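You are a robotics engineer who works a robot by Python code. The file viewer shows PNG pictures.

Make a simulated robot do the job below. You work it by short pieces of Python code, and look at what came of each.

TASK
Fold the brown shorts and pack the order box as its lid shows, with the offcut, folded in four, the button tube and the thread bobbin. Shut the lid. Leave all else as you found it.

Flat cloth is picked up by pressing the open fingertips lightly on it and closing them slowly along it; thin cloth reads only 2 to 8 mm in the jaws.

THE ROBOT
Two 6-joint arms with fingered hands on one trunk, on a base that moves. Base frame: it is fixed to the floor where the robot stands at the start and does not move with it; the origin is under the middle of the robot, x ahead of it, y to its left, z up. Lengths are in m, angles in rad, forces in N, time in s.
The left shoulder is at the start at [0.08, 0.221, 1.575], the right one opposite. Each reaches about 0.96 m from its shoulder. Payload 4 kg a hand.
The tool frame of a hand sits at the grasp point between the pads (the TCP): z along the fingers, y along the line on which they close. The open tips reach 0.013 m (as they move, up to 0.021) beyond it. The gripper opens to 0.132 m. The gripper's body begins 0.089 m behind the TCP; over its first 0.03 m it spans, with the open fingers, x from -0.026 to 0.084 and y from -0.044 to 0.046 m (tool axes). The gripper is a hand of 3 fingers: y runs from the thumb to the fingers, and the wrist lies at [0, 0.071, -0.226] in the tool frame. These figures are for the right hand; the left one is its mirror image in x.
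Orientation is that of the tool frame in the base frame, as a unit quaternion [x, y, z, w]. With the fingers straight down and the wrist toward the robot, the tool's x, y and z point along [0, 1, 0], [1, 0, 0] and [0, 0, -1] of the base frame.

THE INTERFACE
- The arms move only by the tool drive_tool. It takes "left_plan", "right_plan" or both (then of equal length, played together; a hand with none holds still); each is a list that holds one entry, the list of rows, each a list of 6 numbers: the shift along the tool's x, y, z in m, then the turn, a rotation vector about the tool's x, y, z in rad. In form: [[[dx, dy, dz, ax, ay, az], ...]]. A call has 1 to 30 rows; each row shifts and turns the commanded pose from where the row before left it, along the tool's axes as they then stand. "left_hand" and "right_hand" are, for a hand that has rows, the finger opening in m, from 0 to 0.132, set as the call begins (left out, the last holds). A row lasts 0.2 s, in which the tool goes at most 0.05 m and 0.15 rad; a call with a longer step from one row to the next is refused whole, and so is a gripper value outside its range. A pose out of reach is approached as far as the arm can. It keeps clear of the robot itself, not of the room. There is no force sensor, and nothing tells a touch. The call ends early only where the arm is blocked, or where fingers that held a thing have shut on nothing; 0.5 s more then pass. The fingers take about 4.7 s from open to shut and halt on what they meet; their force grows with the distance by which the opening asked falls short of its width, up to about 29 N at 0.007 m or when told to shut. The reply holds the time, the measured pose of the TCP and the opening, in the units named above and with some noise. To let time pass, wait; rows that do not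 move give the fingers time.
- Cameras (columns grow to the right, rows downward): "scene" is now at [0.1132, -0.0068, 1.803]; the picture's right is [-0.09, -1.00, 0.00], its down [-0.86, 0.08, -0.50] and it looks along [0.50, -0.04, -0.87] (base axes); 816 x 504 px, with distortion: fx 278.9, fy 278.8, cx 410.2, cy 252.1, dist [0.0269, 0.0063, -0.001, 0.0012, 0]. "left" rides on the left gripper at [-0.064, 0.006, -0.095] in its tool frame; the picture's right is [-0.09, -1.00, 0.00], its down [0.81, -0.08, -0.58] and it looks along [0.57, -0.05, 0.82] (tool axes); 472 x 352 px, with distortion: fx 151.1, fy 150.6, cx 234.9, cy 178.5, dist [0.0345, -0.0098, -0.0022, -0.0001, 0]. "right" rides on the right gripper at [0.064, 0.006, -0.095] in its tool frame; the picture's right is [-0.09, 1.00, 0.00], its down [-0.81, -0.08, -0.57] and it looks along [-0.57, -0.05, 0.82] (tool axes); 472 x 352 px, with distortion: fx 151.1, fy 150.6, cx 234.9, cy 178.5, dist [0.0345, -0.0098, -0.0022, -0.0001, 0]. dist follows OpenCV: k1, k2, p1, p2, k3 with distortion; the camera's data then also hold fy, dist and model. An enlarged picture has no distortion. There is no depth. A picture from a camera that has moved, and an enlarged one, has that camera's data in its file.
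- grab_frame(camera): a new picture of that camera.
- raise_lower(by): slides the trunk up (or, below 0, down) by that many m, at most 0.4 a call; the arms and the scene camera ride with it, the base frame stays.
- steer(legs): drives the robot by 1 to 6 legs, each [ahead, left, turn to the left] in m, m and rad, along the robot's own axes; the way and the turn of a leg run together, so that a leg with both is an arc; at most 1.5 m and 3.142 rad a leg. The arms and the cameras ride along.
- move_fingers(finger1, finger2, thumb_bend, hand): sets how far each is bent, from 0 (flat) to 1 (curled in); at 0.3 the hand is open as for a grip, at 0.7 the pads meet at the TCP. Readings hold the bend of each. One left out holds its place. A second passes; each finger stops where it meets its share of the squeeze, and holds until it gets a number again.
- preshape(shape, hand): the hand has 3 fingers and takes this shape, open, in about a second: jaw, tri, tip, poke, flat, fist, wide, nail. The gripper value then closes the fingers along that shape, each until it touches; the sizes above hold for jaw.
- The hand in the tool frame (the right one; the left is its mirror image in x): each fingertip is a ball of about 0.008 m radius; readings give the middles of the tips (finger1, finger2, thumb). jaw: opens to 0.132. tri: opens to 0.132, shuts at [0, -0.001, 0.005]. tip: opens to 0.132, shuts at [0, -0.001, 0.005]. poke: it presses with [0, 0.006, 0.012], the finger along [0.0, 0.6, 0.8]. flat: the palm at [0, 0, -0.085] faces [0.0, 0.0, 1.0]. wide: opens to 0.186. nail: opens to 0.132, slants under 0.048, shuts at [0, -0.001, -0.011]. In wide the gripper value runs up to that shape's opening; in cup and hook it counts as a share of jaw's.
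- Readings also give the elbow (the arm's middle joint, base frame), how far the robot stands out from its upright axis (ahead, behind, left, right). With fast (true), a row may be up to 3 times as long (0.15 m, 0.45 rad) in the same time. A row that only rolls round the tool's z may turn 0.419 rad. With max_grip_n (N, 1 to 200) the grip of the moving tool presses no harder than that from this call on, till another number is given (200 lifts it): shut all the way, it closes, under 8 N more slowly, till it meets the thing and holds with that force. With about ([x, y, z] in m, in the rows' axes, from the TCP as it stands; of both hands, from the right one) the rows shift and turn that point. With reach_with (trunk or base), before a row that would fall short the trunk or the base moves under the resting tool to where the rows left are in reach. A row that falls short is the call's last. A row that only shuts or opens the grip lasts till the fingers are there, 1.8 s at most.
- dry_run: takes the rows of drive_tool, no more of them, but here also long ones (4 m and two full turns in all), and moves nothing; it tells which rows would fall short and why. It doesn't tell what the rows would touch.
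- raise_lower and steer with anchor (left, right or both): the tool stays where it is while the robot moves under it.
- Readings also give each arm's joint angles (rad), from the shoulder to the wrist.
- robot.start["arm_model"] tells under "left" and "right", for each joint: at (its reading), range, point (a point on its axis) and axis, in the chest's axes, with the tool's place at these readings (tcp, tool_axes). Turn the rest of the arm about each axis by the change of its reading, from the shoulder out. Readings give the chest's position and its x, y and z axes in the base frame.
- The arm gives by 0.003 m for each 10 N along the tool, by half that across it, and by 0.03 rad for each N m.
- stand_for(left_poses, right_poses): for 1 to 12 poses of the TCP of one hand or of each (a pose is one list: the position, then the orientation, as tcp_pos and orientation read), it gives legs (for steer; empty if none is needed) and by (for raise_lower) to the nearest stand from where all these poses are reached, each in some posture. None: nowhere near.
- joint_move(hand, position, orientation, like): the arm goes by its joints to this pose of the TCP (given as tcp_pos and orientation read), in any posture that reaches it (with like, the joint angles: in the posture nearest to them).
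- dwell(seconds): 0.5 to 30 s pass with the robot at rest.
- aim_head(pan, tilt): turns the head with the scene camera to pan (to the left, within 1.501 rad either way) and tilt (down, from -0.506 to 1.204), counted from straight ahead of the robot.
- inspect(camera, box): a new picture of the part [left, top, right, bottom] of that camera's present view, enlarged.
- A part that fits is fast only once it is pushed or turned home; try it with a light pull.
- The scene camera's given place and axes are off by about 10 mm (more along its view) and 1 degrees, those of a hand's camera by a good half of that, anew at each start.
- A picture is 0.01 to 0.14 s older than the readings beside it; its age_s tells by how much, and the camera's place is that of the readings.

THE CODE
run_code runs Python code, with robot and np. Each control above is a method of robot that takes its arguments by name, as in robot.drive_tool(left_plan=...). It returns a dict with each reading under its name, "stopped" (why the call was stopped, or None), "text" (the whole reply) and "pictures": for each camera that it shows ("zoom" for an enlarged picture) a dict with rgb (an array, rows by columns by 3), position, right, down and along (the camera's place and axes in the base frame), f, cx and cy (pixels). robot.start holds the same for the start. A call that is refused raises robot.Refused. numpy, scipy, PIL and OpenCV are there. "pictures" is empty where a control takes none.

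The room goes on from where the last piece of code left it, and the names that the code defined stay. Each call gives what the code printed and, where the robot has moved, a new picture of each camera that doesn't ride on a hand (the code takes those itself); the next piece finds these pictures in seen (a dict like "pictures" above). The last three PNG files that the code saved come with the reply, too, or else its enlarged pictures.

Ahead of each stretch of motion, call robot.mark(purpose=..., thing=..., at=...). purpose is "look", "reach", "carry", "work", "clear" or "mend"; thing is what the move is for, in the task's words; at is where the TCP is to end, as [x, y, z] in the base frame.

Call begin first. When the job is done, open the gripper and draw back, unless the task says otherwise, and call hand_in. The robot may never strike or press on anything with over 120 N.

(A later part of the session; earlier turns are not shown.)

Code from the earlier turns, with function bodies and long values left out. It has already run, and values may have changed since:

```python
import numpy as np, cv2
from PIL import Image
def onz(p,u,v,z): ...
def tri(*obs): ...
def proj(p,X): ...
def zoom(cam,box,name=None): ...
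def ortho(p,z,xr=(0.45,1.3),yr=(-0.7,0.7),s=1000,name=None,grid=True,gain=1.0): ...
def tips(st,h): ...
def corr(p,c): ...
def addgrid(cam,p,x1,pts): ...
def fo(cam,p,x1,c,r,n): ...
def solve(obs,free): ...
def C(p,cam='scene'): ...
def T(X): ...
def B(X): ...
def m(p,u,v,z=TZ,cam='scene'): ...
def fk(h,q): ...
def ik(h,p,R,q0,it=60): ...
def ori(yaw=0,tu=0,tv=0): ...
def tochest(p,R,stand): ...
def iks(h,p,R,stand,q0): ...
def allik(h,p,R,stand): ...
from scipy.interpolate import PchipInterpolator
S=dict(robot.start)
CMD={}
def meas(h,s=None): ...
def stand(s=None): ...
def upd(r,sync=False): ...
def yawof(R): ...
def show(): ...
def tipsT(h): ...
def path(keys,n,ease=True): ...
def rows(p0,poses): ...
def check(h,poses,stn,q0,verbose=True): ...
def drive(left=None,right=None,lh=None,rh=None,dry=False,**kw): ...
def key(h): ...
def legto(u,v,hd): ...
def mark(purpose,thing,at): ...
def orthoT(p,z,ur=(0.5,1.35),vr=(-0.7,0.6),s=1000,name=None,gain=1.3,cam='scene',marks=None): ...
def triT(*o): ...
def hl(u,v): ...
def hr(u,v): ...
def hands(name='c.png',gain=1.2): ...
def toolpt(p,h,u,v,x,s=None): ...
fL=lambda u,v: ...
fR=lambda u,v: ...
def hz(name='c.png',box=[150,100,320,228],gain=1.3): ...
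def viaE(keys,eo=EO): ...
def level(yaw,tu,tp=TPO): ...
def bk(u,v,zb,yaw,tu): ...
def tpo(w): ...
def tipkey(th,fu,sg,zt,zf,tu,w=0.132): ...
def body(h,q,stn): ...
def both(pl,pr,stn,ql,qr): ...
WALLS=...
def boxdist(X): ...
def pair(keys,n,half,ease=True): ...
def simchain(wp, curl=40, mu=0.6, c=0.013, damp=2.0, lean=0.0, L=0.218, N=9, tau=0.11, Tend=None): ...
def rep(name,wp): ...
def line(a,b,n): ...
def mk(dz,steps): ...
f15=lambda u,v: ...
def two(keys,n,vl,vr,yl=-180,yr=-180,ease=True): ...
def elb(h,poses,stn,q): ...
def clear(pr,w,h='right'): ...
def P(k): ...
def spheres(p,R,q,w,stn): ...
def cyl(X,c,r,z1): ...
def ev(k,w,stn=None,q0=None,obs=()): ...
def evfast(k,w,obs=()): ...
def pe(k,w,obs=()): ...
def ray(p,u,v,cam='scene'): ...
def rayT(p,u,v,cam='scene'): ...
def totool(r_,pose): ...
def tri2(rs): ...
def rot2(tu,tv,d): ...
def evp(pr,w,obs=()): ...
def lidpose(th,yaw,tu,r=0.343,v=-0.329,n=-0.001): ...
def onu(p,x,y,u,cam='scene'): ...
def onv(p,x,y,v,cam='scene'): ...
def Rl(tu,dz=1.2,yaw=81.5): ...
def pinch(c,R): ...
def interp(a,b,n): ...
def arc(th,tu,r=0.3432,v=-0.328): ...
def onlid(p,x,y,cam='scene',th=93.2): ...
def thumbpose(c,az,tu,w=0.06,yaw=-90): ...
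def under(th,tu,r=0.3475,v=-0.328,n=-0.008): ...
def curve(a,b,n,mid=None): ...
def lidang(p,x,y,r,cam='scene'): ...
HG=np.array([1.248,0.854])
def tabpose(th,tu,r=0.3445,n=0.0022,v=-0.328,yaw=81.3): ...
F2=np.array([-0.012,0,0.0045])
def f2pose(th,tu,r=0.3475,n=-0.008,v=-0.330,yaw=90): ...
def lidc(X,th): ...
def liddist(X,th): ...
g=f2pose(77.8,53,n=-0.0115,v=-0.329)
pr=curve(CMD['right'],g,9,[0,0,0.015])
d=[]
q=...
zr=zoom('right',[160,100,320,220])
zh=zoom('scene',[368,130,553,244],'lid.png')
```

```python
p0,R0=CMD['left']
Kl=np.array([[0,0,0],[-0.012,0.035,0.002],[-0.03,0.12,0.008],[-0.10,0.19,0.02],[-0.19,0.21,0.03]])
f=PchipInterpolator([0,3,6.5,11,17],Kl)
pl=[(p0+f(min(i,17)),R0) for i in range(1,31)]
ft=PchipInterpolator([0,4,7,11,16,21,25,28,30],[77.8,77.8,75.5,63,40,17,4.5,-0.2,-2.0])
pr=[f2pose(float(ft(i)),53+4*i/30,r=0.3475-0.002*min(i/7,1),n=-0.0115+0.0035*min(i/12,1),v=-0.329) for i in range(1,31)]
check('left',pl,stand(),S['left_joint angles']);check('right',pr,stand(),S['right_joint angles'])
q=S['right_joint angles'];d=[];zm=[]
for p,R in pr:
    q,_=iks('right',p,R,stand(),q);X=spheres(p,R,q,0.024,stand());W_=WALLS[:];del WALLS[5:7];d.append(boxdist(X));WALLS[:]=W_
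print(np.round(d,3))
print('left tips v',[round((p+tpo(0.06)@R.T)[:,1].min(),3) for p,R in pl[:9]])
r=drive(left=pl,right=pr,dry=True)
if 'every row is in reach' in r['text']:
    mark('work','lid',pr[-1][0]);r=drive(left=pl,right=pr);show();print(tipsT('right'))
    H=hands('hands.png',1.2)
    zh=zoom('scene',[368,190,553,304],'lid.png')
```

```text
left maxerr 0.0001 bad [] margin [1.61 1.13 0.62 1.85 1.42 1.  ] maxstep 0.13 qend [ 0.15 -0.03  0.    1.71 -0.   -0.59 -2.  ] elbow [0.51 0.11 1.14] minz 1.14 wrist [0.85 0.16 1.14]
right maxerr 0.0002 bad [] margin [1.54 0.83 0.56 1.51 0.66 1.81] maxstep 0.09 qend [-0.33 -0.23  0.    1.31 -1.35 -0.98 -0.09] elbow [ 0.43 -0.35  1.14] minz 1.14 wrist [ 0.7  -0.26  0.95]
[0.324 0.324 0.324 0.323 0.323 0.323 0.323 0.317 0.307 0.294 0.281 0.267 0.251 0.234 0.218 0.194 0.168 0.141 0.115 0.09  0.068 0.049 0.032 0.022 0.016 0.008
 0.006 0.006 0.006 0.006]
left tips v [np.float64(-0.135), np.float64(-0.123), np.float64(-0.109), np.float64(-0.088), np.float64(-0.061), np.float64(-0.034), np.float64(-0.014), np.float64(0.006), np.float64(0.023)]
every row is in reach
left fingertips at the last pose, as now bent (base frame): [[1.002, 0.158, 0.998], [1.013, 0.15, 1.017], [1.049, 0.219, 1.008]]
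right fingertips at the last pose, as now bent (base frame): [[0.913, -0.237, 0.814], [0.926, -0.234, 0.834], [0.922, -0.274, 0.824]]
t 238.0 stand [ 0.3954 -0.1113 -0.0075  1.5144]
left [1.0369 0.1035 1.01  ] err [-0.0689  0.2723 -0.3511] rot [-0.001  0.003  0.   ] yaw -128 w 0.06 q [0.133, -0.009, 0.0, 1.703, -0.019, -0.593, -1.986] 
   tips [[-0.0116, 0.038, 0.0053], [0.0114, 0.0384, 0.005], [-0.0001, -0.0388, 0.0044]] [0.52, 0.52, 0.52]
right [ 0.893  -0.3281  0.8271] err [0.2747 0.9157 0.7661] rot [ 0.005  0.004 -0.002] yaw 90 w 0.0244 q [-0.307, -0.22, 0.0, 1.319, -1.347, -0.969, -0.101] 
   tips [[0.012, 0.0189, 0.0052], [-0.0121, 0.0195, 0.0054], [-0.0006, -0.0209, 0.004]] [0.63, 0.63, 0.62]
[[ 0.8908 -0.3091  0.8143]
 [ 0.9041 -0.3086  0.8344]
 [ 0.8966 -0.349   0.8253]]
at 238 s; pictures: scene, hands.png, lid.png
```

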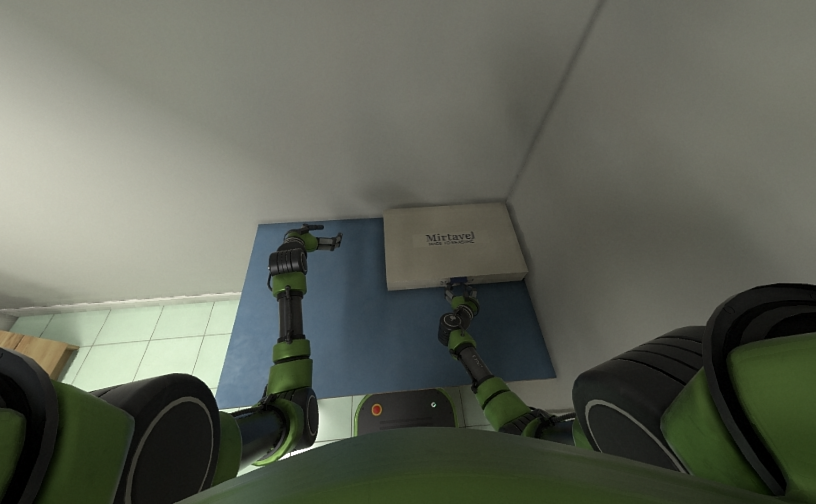

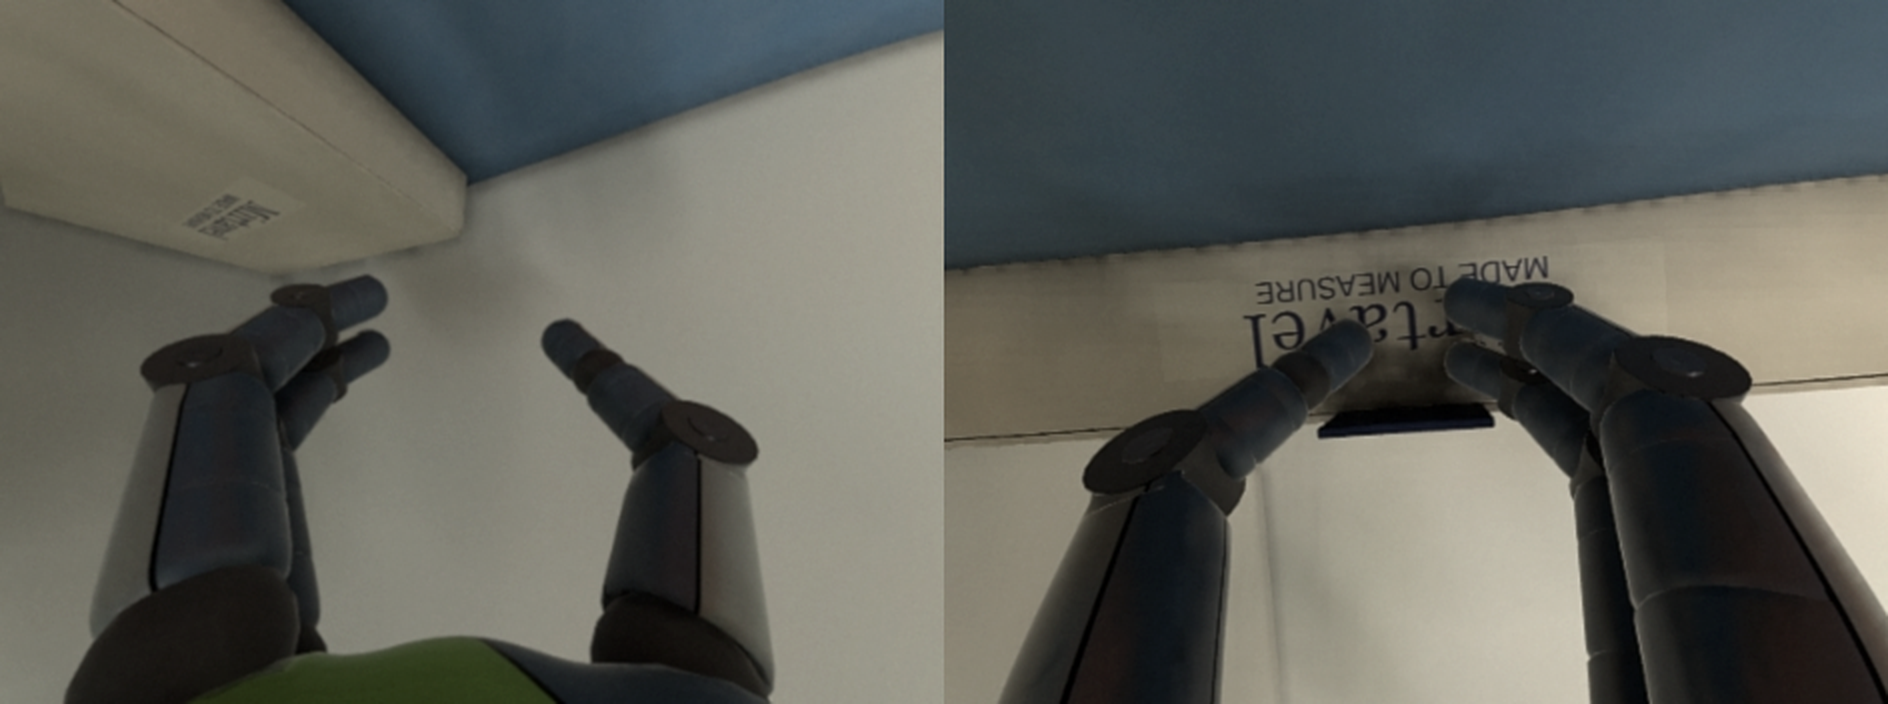

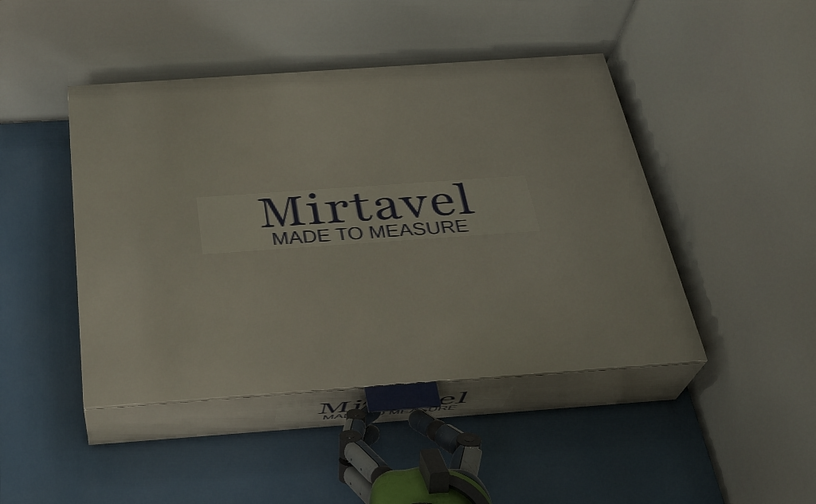

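```python
p0,R0=CMD['right']
f=PchipInterpolator([0,3,7,11],np.array([[0,0,0],[-0.035,0,0.003],[-0.08,0.01,0.06],[-0.10,0.02,0.13]]))
pr=[(p0+f(i),ori(90,57-12*(i/11)**2,0)) for i in range(1,12)]
check('right',pr,stand(),S['right_joint angles'])
r=drive(right=pr,dry=True)
if 'every row is in reach' in r['text']:
    mark('clear','lid',pr[-1][0]);r=drive(right=pr,rh=0.08);show()
    H=hands('hands.png',1.3)
    zh=zoom('scene',[368,190,553,304],'lid.png')
    print([m(zh,x,y,0.857).round(3) for x,y in((68,86),(604,54),(707,360),(86,408))])
```

```text
right maxerr 0.0002 bad [] margin [1.31 0.62 0.52 1.52 0.59 2.39] maxstep 0.1 qend [-0.55 -0.53  0.    2.04 -1.   -1.41 -0.61] elbow [ 0.34 -0.41  1.17] minz 1.14 wrist [ 0.63 -0.24  1.12]
every row is in reach
right fingertips at the last pose, as now bent (base frame): [[0.809, -0.224, 0.944], [0.826, -0.223, 0.961], [0.82, -0.264, 0.954]]
t 240.7 stand [ 0.3954 -0.1113 -0.0075  1.5144]
left [1.037  0.1036 1.0099] err [ 0.0389  0.3639 -0.4511] rot [-0.001  0.003  0.   ] yaw -128 w 0.06 q [0.133, -0.007, 0.0, 1.702, -0.019, -0.593, -1.986] 
   tips [[-0.0116, 0.038, 0.0053], [0.0114, 0.0384, 0.005], [-0.0001, -0.0388, 0.0044]] [0.52, 0.52, 0.52]
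right [ 0.7926 -0.3077  0.9567] err [-0.1027  1.2549  0.3661] rot [-0.003  0.003 -0.001] yaw 90 w 0.0796 q [-0.531, -0.518, 0.0, 2.046, -0.998, -1.403, -0.63] 
   tips [[0.0117, 0.048, 0.0059], [-0.012, 0.0473, 0.005], [-0.0005, -0.0488, 0.0042]] [0.46, 0.46, 0.46]
[array([ 1.25 , -0.069,  0.857]), array([ 1.252, -0.589,  0.857]), array([ 0.919, -0.59 ,  0.857]), array([ 0.915, -0.073,  0.857])]
at 241 s; pictures: scene, hands.png, lid.png
```

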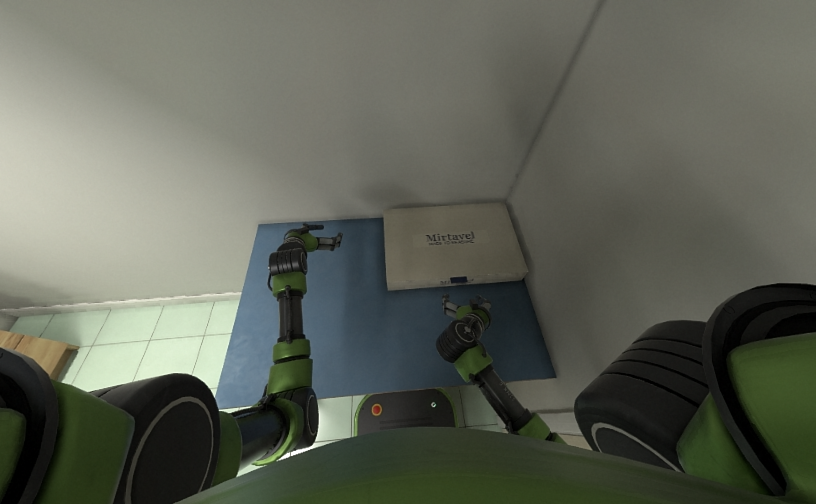

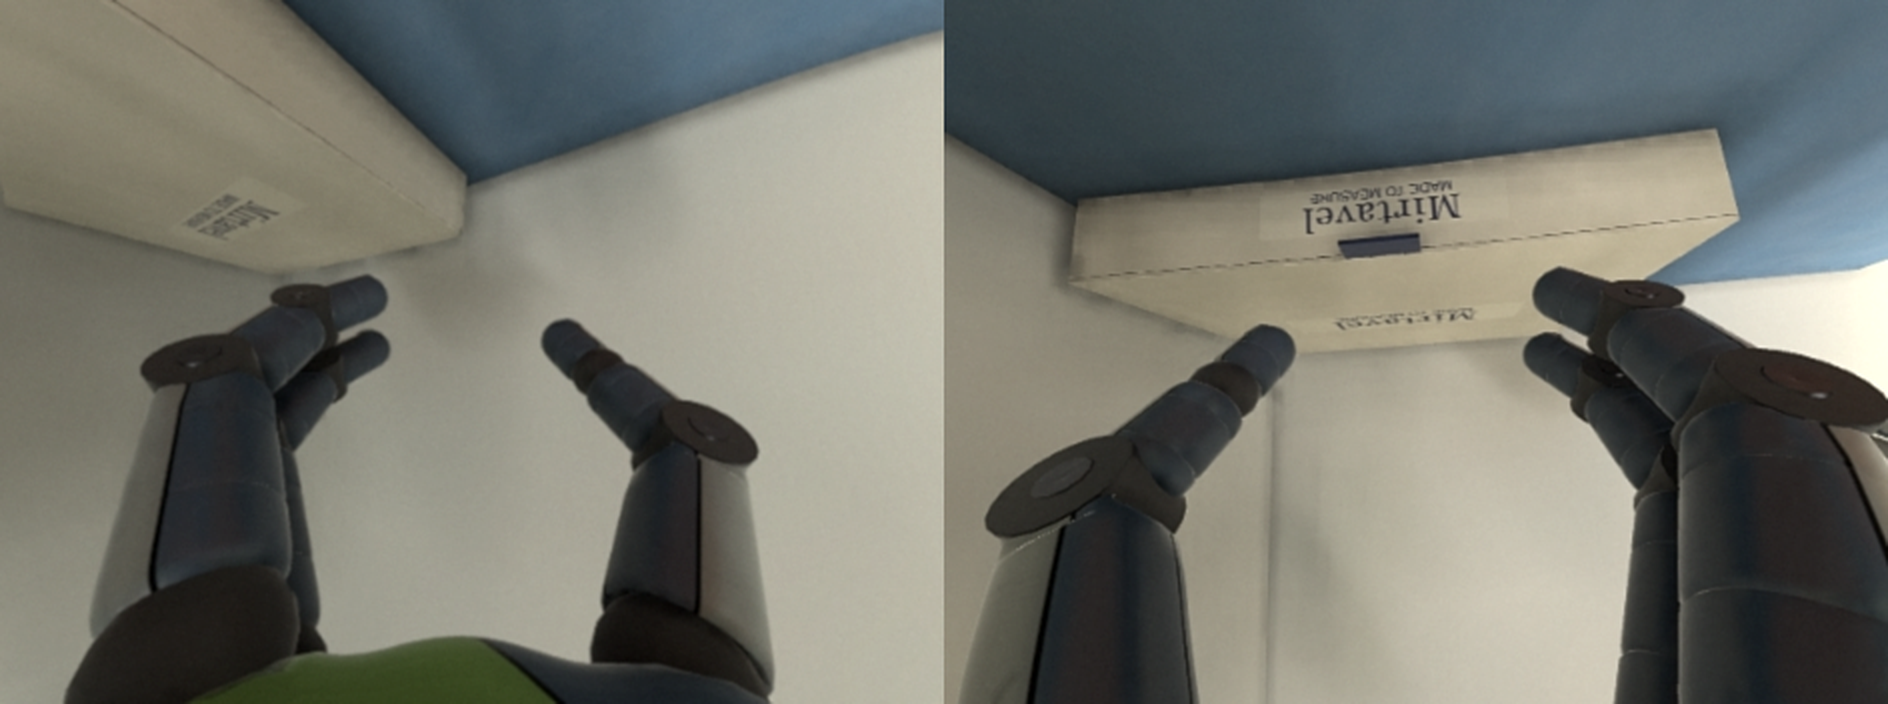

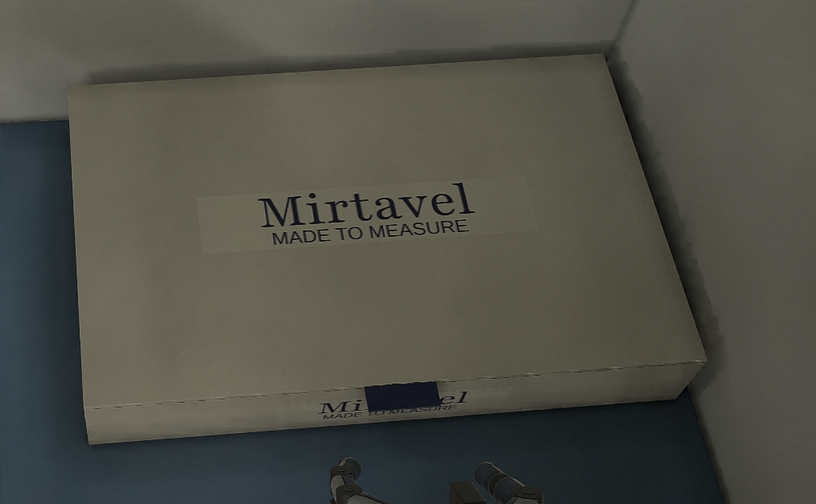

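Request:
hand_in()

```text
Handed in.
```

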